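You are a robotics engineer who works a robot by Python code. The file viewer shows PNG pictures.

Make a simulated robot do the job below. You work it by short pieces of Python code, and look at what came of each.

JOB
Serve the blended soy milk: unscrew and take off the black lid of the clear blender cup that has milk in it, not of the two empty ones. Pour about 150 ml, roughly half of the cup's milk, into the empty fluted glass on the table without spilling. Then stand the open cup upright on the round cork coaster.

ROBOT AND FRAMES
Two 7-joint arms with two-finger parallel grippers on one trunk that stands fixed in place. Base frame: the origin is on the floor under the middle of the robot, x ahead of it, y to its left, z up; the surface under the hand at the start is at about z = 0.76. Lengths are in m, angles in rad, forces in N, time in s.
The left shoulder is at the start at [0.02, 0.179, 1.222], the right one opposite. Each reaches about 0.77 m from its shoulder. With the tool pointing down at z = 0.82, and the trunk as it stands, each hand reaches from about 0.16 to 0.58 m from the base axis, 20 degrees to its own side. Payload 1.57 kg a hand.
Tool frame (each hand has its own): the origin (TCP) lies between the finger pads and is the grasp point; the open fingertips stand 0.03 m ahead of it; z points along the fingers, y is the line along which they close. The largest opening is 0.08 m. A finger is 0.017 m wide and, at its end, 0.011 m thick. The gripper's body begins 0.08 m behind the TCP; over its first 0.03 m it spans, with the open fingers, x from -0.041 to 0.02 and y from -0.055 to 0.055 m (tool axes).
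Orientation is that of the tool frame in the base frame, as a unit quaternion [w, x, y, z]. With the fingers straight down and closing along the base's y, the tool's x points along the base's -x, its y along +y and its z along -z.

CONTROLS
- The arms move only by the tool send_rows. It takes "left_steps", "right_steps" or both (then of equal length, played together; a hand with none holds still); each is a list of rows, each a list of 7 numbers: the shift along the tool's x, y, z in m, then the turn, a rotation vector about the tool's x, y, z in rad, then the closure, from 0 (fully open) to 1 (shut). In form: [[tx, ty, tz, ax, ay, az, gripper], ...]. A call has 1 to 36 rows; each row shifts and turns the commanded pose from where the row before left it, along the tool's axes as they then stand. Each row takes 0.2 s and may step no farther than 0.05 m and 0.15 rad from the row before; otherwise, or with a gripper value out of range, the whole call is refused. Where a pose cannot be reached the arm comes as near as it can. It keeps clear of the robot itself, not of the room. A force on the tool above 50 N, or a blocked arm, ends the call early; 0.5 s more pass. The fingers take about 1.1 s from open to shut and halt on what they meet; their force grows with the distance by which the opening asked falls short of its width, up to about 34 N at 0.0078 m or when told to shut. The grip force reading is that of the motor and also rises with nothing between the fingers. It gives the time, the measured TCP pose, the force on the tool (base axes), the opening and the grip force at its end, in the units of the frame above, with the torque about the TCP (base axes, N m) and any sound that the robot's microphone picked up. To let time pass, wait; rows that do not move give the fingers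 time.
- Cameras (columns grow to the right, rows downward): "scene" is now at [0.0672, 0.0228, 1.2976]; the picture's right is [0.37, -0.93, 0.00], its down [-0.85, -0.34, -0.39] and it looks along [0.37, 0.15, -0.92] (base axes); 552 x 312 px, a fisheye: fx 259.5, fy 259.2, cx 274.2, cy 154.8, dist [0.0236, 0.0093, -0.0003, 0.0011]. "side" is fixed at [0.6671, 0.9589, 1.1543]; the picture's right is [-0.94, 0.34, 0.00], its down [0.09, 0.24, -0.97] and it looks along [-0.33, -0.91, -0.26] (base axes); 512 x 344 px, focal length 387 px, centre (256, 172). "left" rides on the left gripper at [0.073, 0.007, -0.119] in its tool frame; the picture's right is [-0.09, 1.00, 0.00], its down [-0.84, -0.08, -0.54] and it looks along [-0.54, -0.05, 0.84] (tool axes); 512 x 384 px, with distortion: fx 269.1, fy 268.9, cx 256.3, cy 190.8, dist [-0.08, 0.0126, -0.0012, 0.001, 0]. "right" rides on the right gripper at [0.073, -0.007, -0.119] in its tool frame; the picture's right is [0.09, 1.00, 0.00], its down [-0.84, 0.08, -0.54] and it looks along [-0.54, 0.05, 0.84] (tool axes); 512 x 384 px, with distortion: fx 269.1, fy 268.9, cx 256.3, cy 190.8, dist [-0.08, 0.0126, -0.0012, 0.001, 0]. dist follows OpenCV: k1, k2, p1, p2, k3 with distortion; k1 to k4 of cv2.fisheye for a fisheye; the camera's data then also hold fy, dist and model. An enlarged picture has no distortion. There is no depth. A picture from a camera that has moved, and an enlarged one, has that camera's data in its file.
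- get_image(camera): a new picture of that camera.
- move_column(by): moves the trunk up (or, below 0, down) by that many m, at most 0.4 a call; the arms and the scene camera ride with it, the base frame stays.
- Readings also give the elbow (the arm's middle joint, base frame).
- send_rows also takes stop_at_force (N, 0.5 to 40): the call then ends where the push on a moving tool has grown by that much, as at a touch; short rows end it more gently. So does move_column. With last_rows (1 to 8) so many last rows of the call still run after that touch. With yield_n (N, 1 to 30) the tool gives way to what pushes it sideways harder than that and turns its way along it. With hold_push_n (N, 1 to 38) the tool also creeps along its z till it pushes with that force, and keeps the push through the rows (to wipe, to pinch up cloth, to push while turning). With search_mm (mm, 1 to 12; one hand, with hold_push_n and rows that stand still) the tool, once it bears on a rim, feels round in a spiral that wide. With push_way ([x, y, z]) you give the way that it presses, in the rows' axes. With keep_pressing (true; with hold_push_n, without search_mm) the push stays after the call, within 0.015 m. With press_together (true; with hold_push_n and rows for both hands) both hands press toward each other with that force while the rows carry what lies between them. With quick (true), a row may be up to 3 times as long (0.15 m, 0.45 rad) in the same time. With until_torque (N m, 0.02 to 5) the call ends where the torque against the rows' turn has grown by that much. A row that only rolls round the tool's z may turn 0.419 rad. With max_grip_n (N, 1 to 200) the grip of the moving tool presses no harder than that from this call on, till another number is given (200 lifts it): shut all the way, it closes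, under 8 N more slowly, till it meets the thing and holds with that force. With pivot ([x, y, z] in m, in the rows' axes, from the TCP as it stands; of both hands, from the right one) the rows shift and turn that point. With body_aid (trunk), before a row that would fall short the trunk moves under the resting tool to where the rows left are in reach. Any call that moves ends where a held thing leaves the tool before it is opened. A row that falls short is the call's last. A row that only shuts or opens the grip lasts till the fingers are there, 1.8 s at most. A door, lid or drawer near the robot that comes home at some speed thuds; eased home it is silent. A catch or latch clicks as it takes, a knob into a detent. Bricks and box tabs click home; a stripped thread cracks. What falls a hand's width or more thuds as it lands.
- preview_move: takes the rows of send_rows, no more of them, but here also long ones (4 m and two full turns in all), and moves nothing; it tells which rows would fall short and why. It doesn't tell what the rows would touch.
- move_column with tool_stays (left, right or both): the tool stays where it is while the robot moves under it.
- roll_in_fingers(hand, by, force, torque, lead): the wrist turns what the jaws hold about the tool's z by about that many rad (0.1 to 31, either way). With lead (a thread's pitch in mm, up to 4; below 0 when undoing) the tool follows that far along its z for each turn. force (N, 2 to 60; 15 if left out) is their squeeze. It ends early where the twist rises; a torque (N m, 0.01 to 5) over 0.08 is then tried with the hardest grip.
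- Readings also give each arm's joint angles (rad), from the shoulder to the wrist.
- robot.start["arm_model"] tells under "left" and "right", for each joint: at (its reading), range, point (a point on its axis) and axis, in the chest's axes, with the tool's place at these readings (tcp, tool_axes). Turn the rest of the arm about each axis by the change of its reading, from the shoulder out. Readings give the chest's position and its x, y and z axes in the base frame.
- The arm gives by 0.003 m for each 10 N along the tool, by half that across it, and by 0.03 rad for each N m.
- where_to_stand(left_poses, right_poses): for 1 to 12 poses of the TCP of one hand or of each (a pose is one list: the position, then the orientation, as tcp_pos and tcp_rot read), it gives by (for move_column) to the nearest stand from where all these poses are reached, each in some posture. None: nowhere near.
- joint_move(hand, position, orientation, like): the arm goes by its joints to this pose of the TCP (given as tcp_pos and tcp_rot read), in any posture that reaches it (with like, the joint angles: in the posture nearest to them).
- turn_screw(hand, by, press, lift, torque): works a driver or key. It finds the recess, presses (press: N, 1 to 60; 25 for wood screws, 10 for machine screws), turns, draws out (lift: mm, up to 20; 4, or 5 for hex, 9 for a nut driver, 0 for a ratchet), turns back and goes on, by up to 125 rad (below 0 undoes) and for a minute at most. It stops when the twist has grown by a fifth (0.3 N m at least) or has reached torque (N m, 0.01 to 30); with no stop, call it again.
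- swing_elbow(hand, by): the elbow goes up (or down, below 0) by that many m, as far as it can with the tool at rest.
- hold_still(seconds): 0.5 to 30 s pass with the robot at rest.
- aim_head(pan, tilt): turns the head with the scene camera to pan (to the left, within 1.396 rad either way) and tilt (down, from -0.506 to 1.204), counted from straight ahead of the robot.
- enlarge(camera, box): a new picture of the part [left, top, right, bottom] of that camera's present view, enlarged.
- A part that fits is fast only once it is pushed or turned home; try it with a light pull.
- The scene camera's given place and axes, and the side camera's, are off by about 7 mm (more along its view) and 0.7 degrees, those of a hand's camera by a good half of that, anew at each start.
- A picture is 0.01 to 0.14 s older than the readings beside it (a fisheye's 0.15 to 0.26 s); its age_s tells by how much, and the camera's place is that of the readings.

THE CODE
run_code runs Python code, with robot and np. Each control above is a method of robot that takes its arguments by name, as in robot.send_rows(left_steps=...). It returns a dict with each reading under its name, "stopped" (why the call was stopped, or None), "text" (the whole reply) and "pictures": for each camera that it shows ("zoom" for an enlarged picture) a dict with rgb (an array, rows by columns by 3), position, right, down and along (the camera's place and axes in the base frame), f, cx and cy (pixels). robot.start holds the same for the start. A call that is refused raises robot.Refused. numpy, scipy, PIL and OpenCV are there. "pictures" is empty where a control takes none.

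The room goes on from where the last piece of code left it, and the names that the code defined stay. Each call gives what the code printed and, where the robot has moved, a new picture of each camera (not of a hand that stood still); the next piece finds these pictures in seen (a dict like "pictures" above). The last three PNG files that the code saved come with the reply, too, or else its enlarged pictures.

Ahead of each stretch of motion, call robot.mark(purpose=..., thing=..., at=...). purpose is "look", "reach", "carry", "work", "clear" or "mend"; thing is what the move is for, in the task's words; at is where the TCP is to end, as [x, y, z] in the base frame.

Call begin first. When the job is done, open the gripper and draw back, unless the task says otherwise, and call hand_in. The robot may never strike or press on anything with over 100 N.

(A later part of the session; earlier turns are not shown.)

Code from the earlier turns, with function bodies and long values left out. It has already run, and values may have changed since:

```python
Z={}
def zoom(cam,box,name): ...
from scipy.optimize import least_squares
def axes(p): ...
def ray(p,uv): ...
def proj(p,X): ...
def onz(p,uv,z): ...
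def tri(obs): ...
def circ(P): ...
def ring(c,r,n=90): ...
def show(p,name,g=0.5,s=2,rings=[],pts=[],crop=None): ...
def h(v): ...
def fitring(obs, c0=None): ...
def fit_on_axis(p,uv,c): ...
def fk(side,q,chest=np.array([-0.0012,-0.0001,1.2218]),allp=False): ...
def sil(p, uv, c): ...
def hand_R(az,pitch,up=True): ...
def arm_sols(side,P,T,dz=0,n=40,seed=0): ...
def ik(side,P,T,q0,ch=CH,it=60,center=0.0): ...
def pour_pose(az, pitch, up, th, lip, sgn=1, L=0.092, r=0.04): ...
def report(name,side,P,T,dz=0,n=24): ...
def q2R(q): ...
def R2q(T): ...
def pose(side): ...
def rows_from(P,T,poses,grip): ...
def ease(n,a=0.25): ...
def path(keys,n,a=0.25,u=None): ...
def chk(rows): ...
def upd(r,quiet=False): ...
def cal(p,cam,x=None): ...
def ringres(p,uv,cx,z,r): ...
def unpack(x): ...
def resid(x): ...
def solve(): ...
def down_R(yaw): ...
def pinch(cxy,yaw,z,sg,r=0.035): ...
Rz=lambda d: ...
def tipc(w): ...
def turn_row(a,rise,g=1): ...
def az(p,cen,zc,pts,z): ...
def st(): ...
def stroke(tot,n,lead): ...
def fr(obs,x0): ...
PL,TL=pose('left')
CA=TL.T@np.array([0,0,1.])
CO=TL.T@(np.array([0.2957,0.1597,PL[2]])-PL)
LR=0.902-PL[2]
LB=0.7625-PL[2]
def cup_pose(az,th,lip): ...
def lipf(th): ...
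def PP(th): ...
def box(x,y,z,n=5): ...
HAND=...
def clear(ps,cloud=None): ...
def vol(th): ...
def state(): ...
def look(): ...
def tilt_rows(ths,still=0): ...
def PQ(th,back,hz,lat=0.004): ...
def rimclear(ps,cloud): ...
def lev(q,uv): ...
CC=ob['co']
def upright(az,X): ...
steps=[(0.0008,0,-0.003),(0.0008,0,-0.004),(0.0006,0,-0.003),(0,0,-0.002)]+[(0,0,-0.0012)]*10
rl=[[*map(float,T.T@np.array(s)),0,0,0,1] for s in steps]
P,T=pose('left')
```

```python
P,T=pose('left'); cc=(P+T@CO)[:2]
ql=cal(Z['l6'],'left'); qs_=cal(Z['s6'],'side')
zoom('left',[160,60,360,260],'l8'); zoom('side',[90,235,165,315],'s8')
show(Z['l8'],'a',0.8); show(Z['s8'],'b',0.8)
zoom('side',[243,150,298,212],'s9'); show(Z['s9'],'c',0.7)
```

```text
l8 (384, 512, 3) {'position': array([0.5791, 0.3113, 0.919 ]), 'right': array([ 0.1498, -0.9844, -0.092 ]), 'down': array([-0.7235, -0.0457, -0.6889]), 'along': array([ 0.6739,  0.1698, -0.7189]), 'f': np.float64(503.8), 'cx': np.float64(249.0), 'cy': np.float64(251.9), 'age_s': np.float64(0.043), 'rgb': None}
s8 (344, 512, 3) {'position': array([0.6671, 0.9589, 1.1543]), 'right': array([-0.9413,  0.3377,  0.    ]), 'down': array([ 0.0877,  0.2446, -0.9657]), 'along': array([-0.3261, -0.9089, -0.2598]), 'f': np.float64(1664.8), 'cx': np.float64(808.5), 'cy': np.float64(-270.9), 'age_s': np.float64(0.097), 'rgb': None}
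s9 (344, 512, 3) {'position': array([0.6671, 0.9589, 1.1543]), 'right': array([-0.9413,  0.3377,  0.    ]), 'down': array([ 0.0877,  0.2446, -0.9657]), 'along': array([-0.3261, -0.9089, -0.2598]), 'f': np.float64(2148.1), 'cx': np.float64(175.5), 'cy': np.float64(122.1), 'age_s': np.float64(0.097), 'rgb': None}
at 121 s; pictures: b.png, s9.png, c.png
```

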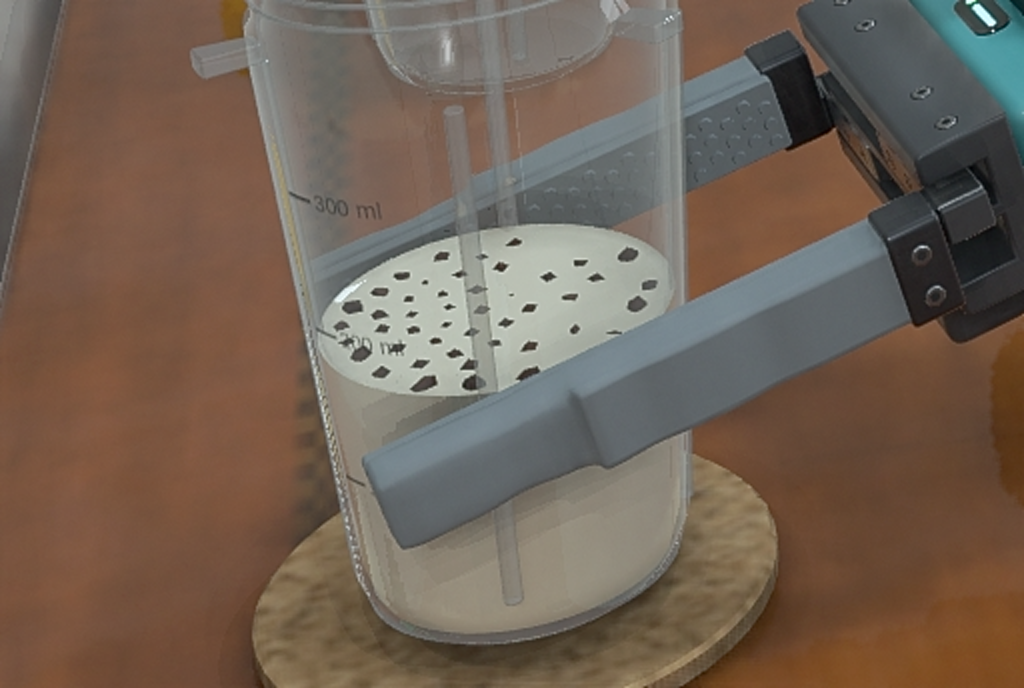

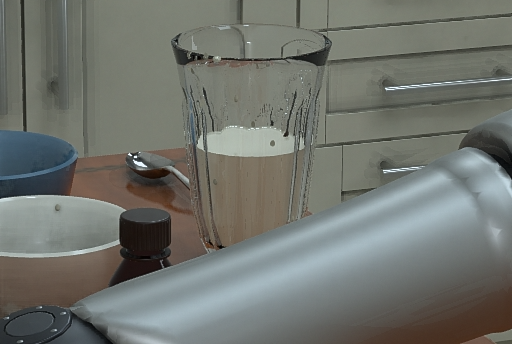

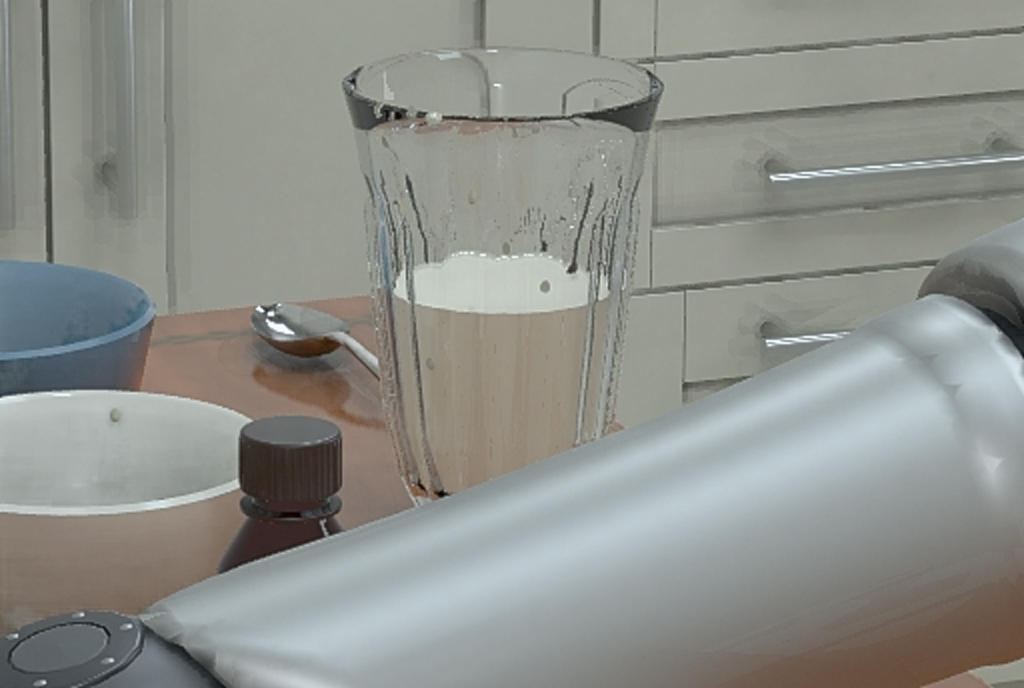

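View /workdir/runs/start0/a.png

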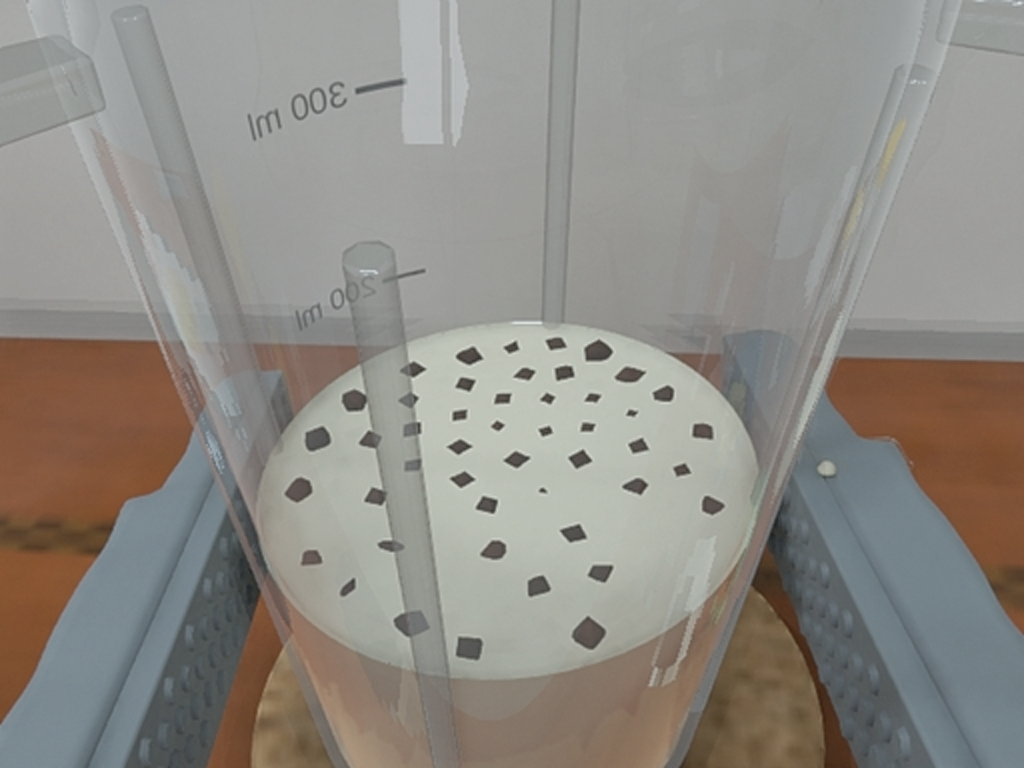

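```python
def rin_at(hh_): return np.interp(hh_+0.8136,[0.765,0.772,0.79,0.842,0.858,0.88],[0.027,0.0298,0.0312,0.0345,0.0354,0.037])
def levfit(q,uv,P):
    s=least_squares(lambda x:ringres(q,uv,x[:2],P[2]+x[2],rin_at(x[2])),[P[0],P[1],0.02],x_scale=0.01); return (s.x-[P[0],P[1],0]).round(4),np.std(s.fun).round(4)
b=levfit(cal(Z['l5'],'left'),h([(286,335),(330,270),(430,222),(540,207),(650,225),(728,295),(700,370),(620,428),(500,450),(390,436),(315,395)]),PL)
a=levfit(cal(Z['l8'],'left'),h([(258,510),(300,415),(400,345),(530,320),(650,342),(735,410),(758,490),(715,590),(620,657),(500,680),(380,662),(295,600)]),P)
print('before',b,'after',a)
def mark_h(q,uv,P,far):
    d=ray(q,uv)[0]; o=np.array(q['position']); c_=(P+T@CO)[:2]; ts=np.linspace(0.02,1,20000); X=o+np.outer(ts,d)
    f=np.linalg.norm(X[:,:2]-c_,axis=1)-(rin_at(X[:,2]-P[2])+0.0027); i=np.where(np.diff(np.sign(f)))[0]; return (X[i[-1 if far else 0],2]-P[2]).round(4)
print('marks left cam',[mark_h(cal(Z['l8'],'left'),h([u]),P,True) for u in ((380,86),(405,275))])
print('marks side cam',[mark_h(cal(Z['s8'],'side'),h([u]),P,False) for u in ((308,201),(335,336),(364,484))])
print('side level',levfit(cal(Z['s8'],'side'),h([(320,335),(350,288),(430,243),(540,224),(630,238),(673,280),(640,330),(540,383),(440,396),(360,382)]),P))
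zs=np.linspace(a[0][2],b[0][2],50); print('ml gone',np.trapezoid(np.pi*rin_at(zs)**2,zs)*1e6)
```

```text
before (array([-0.0008,  0.0005,  0.0467]), np.float64(0.0039)) after (array([-0.0008,  0.0008,  0.0063]), np.float64(0.0017))
marks left cam [np.float64(0.0435), np.float64(0.0156)]
marks side cam [np.float64(0.0462), np.float64(0.018), np.float64(-0.014)]
side level (array([-0.0005, -0.004 ,  0.004 ]), np.float64(0.0004))
ml gone 149.8249552205455
at 121 s; pictures: none, as the robot has not moved
```

```python
robot.mark(purpose='clear',thing='open blender cup',at=[0.52,0.305,0.93])
r=upd(robot.send_rows(left_steps=[[0,0,0,0,0,0,0.13],[0,0,0,0,0,0,0.07],[0,0,0,0,0,0,0]]))
zoom('side',[70,205,190,335],'s6'); show(Z['s6'],'a',0.7)
```

```text
clock: 121.8
left_tcp_pos: [0.6756, 0.3358, 0.8202]
left_tcp_rot: [-0.055, 0.782, 0.067, 0.617]
left_wrist_force: [-0.4, -0.8, -0.9]
left_mean force: [0.1, -0.06, -0.11]
left_wrist_torque: [-0.01, 0.01, 0.01]
left_width: 0.0799
left_finger_force: 0.0
left_joint angles: [0.707, 0.37, -0.401, 0.695, 2.145, 0.124, 1.573]
left_elbow: [0.2198, 0.2744, 0.9536]
right_tcp_pos: [0.2689, -0.3085, 0.9624]
right_tcp_rot: [0.001, -0.001, 1.0, 0.0]
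right_wrist_force: [1.1, -0.1, 0.1]
right_mean force: [-0.18, 0.01, 0.21]
right_wrist_torque: [0.0, 0.01, 0.0]
right_width: 0.0798
right_finger_force: 0.1
right_joint angles: [2.213, 1.552, -2.107, 2.299, -1.491, 1.642, -2.398]
right_elbow: [0.0565, -0.4729, 1.1517]
left joints allow a turn about the tool's z of: [5.934, -2.443]
trunk travel left (down, up): [-0.199, 0.371]
chest position: [0.0005, -0.0008, 1.1451]
chest axes: [[1.0, 0.0, 0.0], [0.0, 1.0, 0.0], [0.0, 0.0, 1.0]]
head pan, tilt: [0.379, 1.002]
s6 (344, 512, 3) {'position': array([0.6671, 0.9589, 1.1543]), 'right': array([-0.9413,  0.3377,  0.    ]), 'down': array([ 0.0877,  0.2446, -0.9657]), 'along': array([-0.3261, -0.9089, -0.2598]), 'f': np.float64(1024.5), 'cx': np.float64(589.4), 'cy': np.float64(-87.3), 'age_s': np.float64(0.054), 'rgb': None}
at 122 s; pictures: scene, left, side, s6.png, a.png
```

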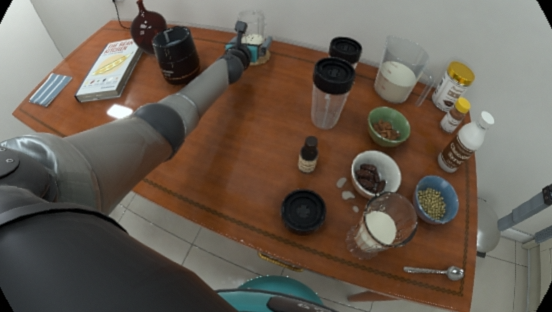

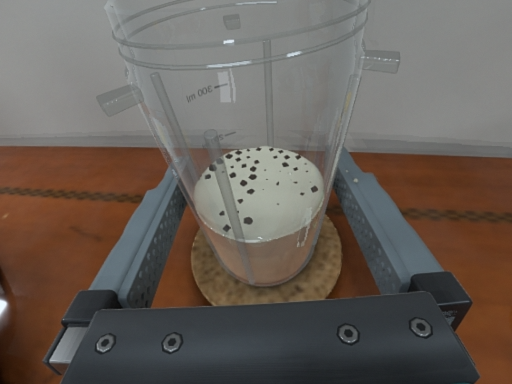

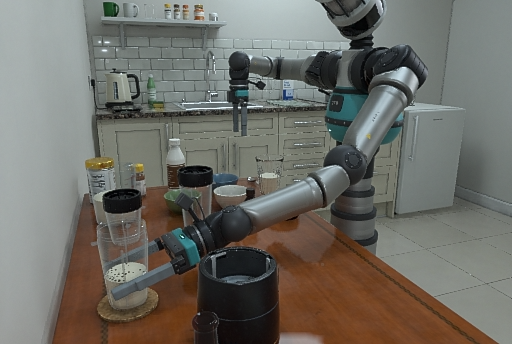

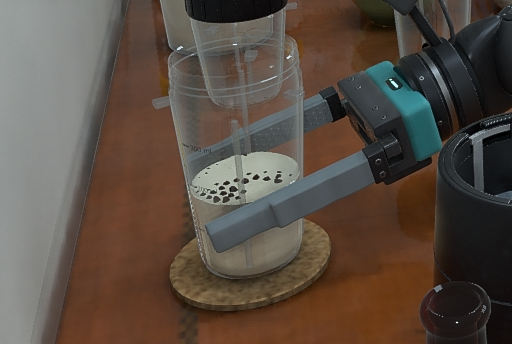

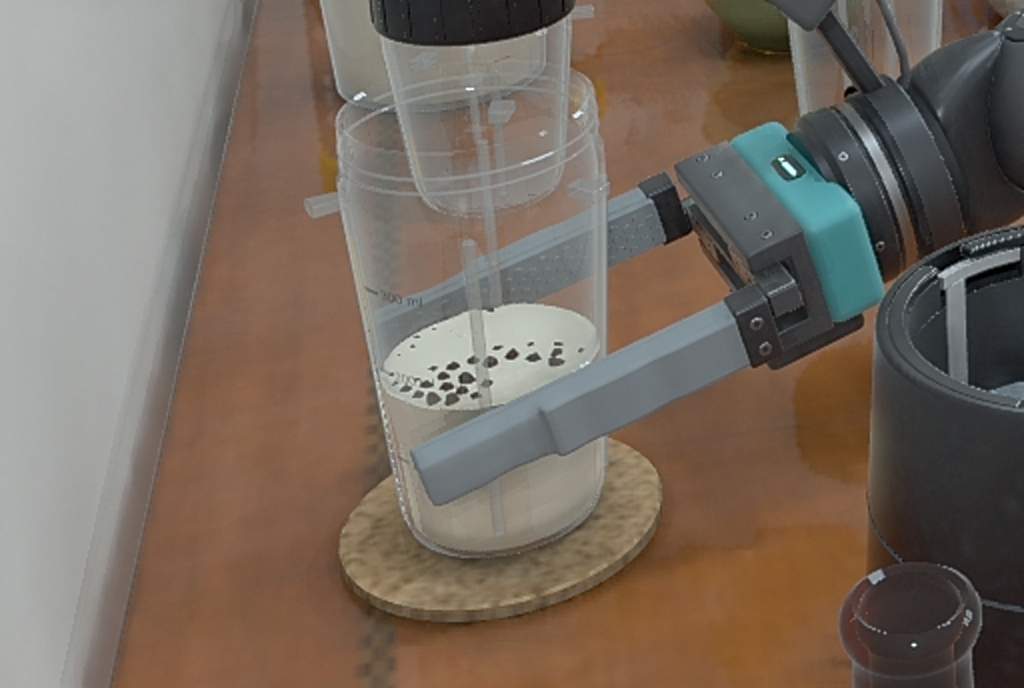

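```python
P,T=pose('left'); hb=T[:,2].copy(); hb[2]=0; hb/=np.linalg.norm(hb); lf=-T[:,1]
keys=[(P,T),(P-0.025*hb+0.001*lf+[0,0,0.002],T),(P-0.06*hb+0.001*lf+[0,0,0.007],T),(P-0.11*hb+[0,0,0.035],T),(P-0.17*hb+[0,0,0.105],T)]
ps=path(keys,15,0.4); rl=rows_from(P,T,ps,0); print(chk(rl),clear(ps,HAND))
pv=robot.preview_move(left_steps=rl); print(pv['text']); assert 'every row is in reach' in pv['text']
robot.mark(purpose='clear',thing='open blender cup',at=[float(v) for v in ps[-1][0]])
r=upd(robot.send_rows(left_steps=rl))
zoom('side',[70,205,190,335],'s6'); show(Z['s6'],'a',0.7)
zoom('scene',[270,135,430,270],'h9'); show(Z['h9'],'b',0.8)
zoom('left',[150,40,370,300],'l9')
```

```text
(15, np.float64(0.02), np.float64(0.0)) {'glass': (np.float64(0.27), 14), 'vanilla': (np.float64(0.145), 7), 'lid': (np.float64(0.175), 8), 'white': (np.float64(0.252), 6), 'tall': (np.float64(0.125), 9), 'motor': (np.float64(0.063), 3), 'short': (np.float64(0.156), 0)}
every row is in reach
clock: 126.1
left_tcp_pos: [0.5084, 0.3063, 0.9264]
left_tcp_rot: [-0.054, 0.782, 0.068, 0.617]
left_wrist_force: [0.3, -0.5, -0.6]
left_wrist_torque: [0.0, 0.0, -0.02]
left_width: 0.0799
left_finger_force: 0.1
left_joint angles: [0.236, 1.021, -0.565, 2.016, 2.845, 0.864, 1.372]
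left_elbow: [0.0821, 0.4185, 0.9913]
right_tcp_pos: [0.2688, -0.3084, 0.9624]
right_tcp_rot: [0.001, -0.001, 1.0, 0.0]
right_wrist_force: [-0.2, -0.4, -0.6]
right_wrist_torque: [0.03, 0.0, 0.0]
right_width: 0.0798
right_finger_force: 0.0
right_joint angles: [2.211, 1.552, -2.107, 2.299, -1.494, 1.641, -2.398]
right_elbow: [0.0556, -0.4708, 1.1559]
left joints allow a turn about the tool's z of: [4.887, -1.745]
trunk travel left (down, up): [-0.199, 0.371]
chest position: [0.0003, -0.0014, 1.1462]
chest axes: [[1.0, 0.0, 0.0001], [0.0, 1.0, 0.0], [-0.0001, 0.0, 1.0]]
head pan, tilt: [0.379, 1.002]
s6 (344, 512, 3) {'position': array([0.6671, 0.9589, 1.1543]), 'right': array([-0.9413,  0.3377,  0.    ]), 'down': array([ 0.0877,  0.2446, -0.9657]), 'along': array([-0.3261, -0.9089, -0.2598]), 'f': np.float64(1024.5), 'cx': np.float64(589.4), 'cy': np.float64(-87.3), 'age_s': np.float64(0.079), 'rgb': None}
h9 (552, 552, 3) {'position': array([0.0786, 0.0274, 1.2333]), 'right': array([ 0.3702, -0.9289,  0.    ]), 'down': array([-0.7825, -0.3119, -0.5389]), 'along': array([ 0.5006,  0.1995, -0.8424]), 'f': np.float64(741.2), 'cx': np.float64(12.7), 'cy': np.float64(108.3), 'age_s': np.float64(0.17), 'rgb': None}
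l9 (384, 512, 3) {'position': array([0.4115, 0.2827, 1.0253]), 'right': array([ 0.1488, -0.9846, -0.0918]), 'down': array([-0.7234, -0.0451, -0.689 ]), 'along': array([ 0.6742,  0.169 , -0.7189]), 'f': np.float64(384.1), 'cx': np.float64(250.6), 'cy': np.float64(223.3), 'age_s': np.float64(0.025), 'rgb': None}
at 126 s; pictures: scene, left, side, h9.png, b.png, l9.png
```

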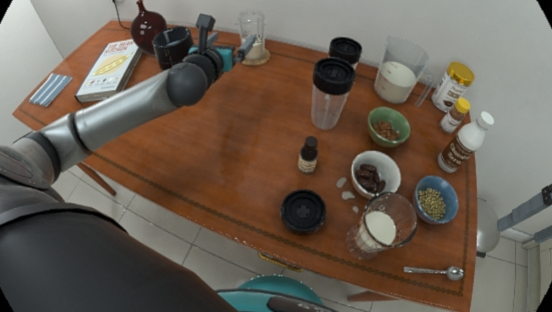

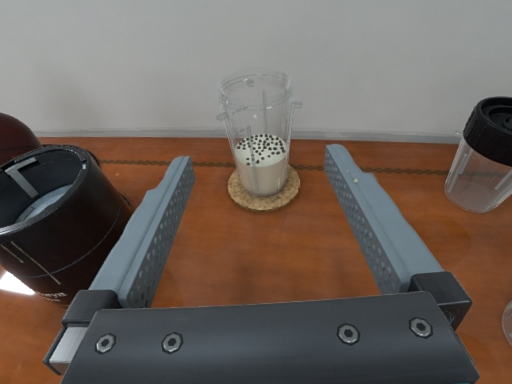

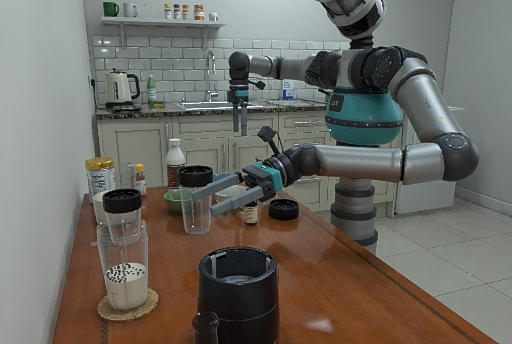

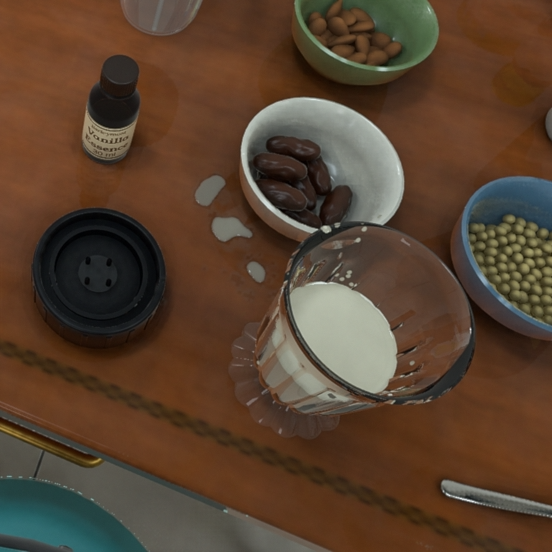

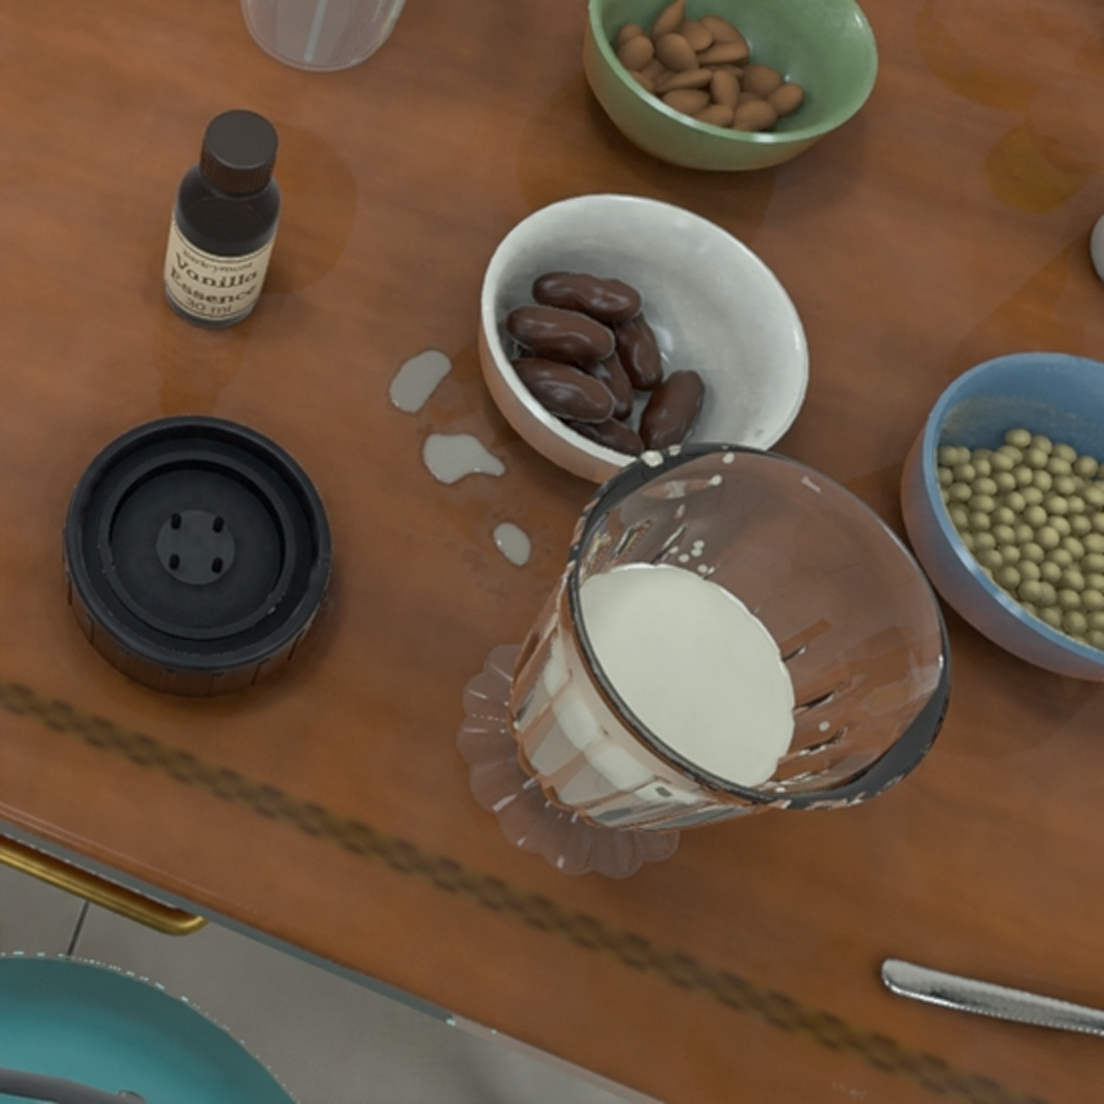

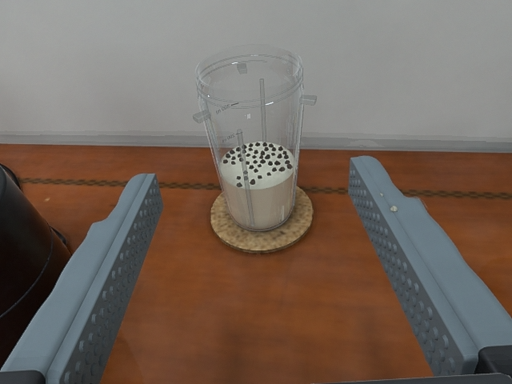

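Request:
hand_in()

```text
Handed in.
```

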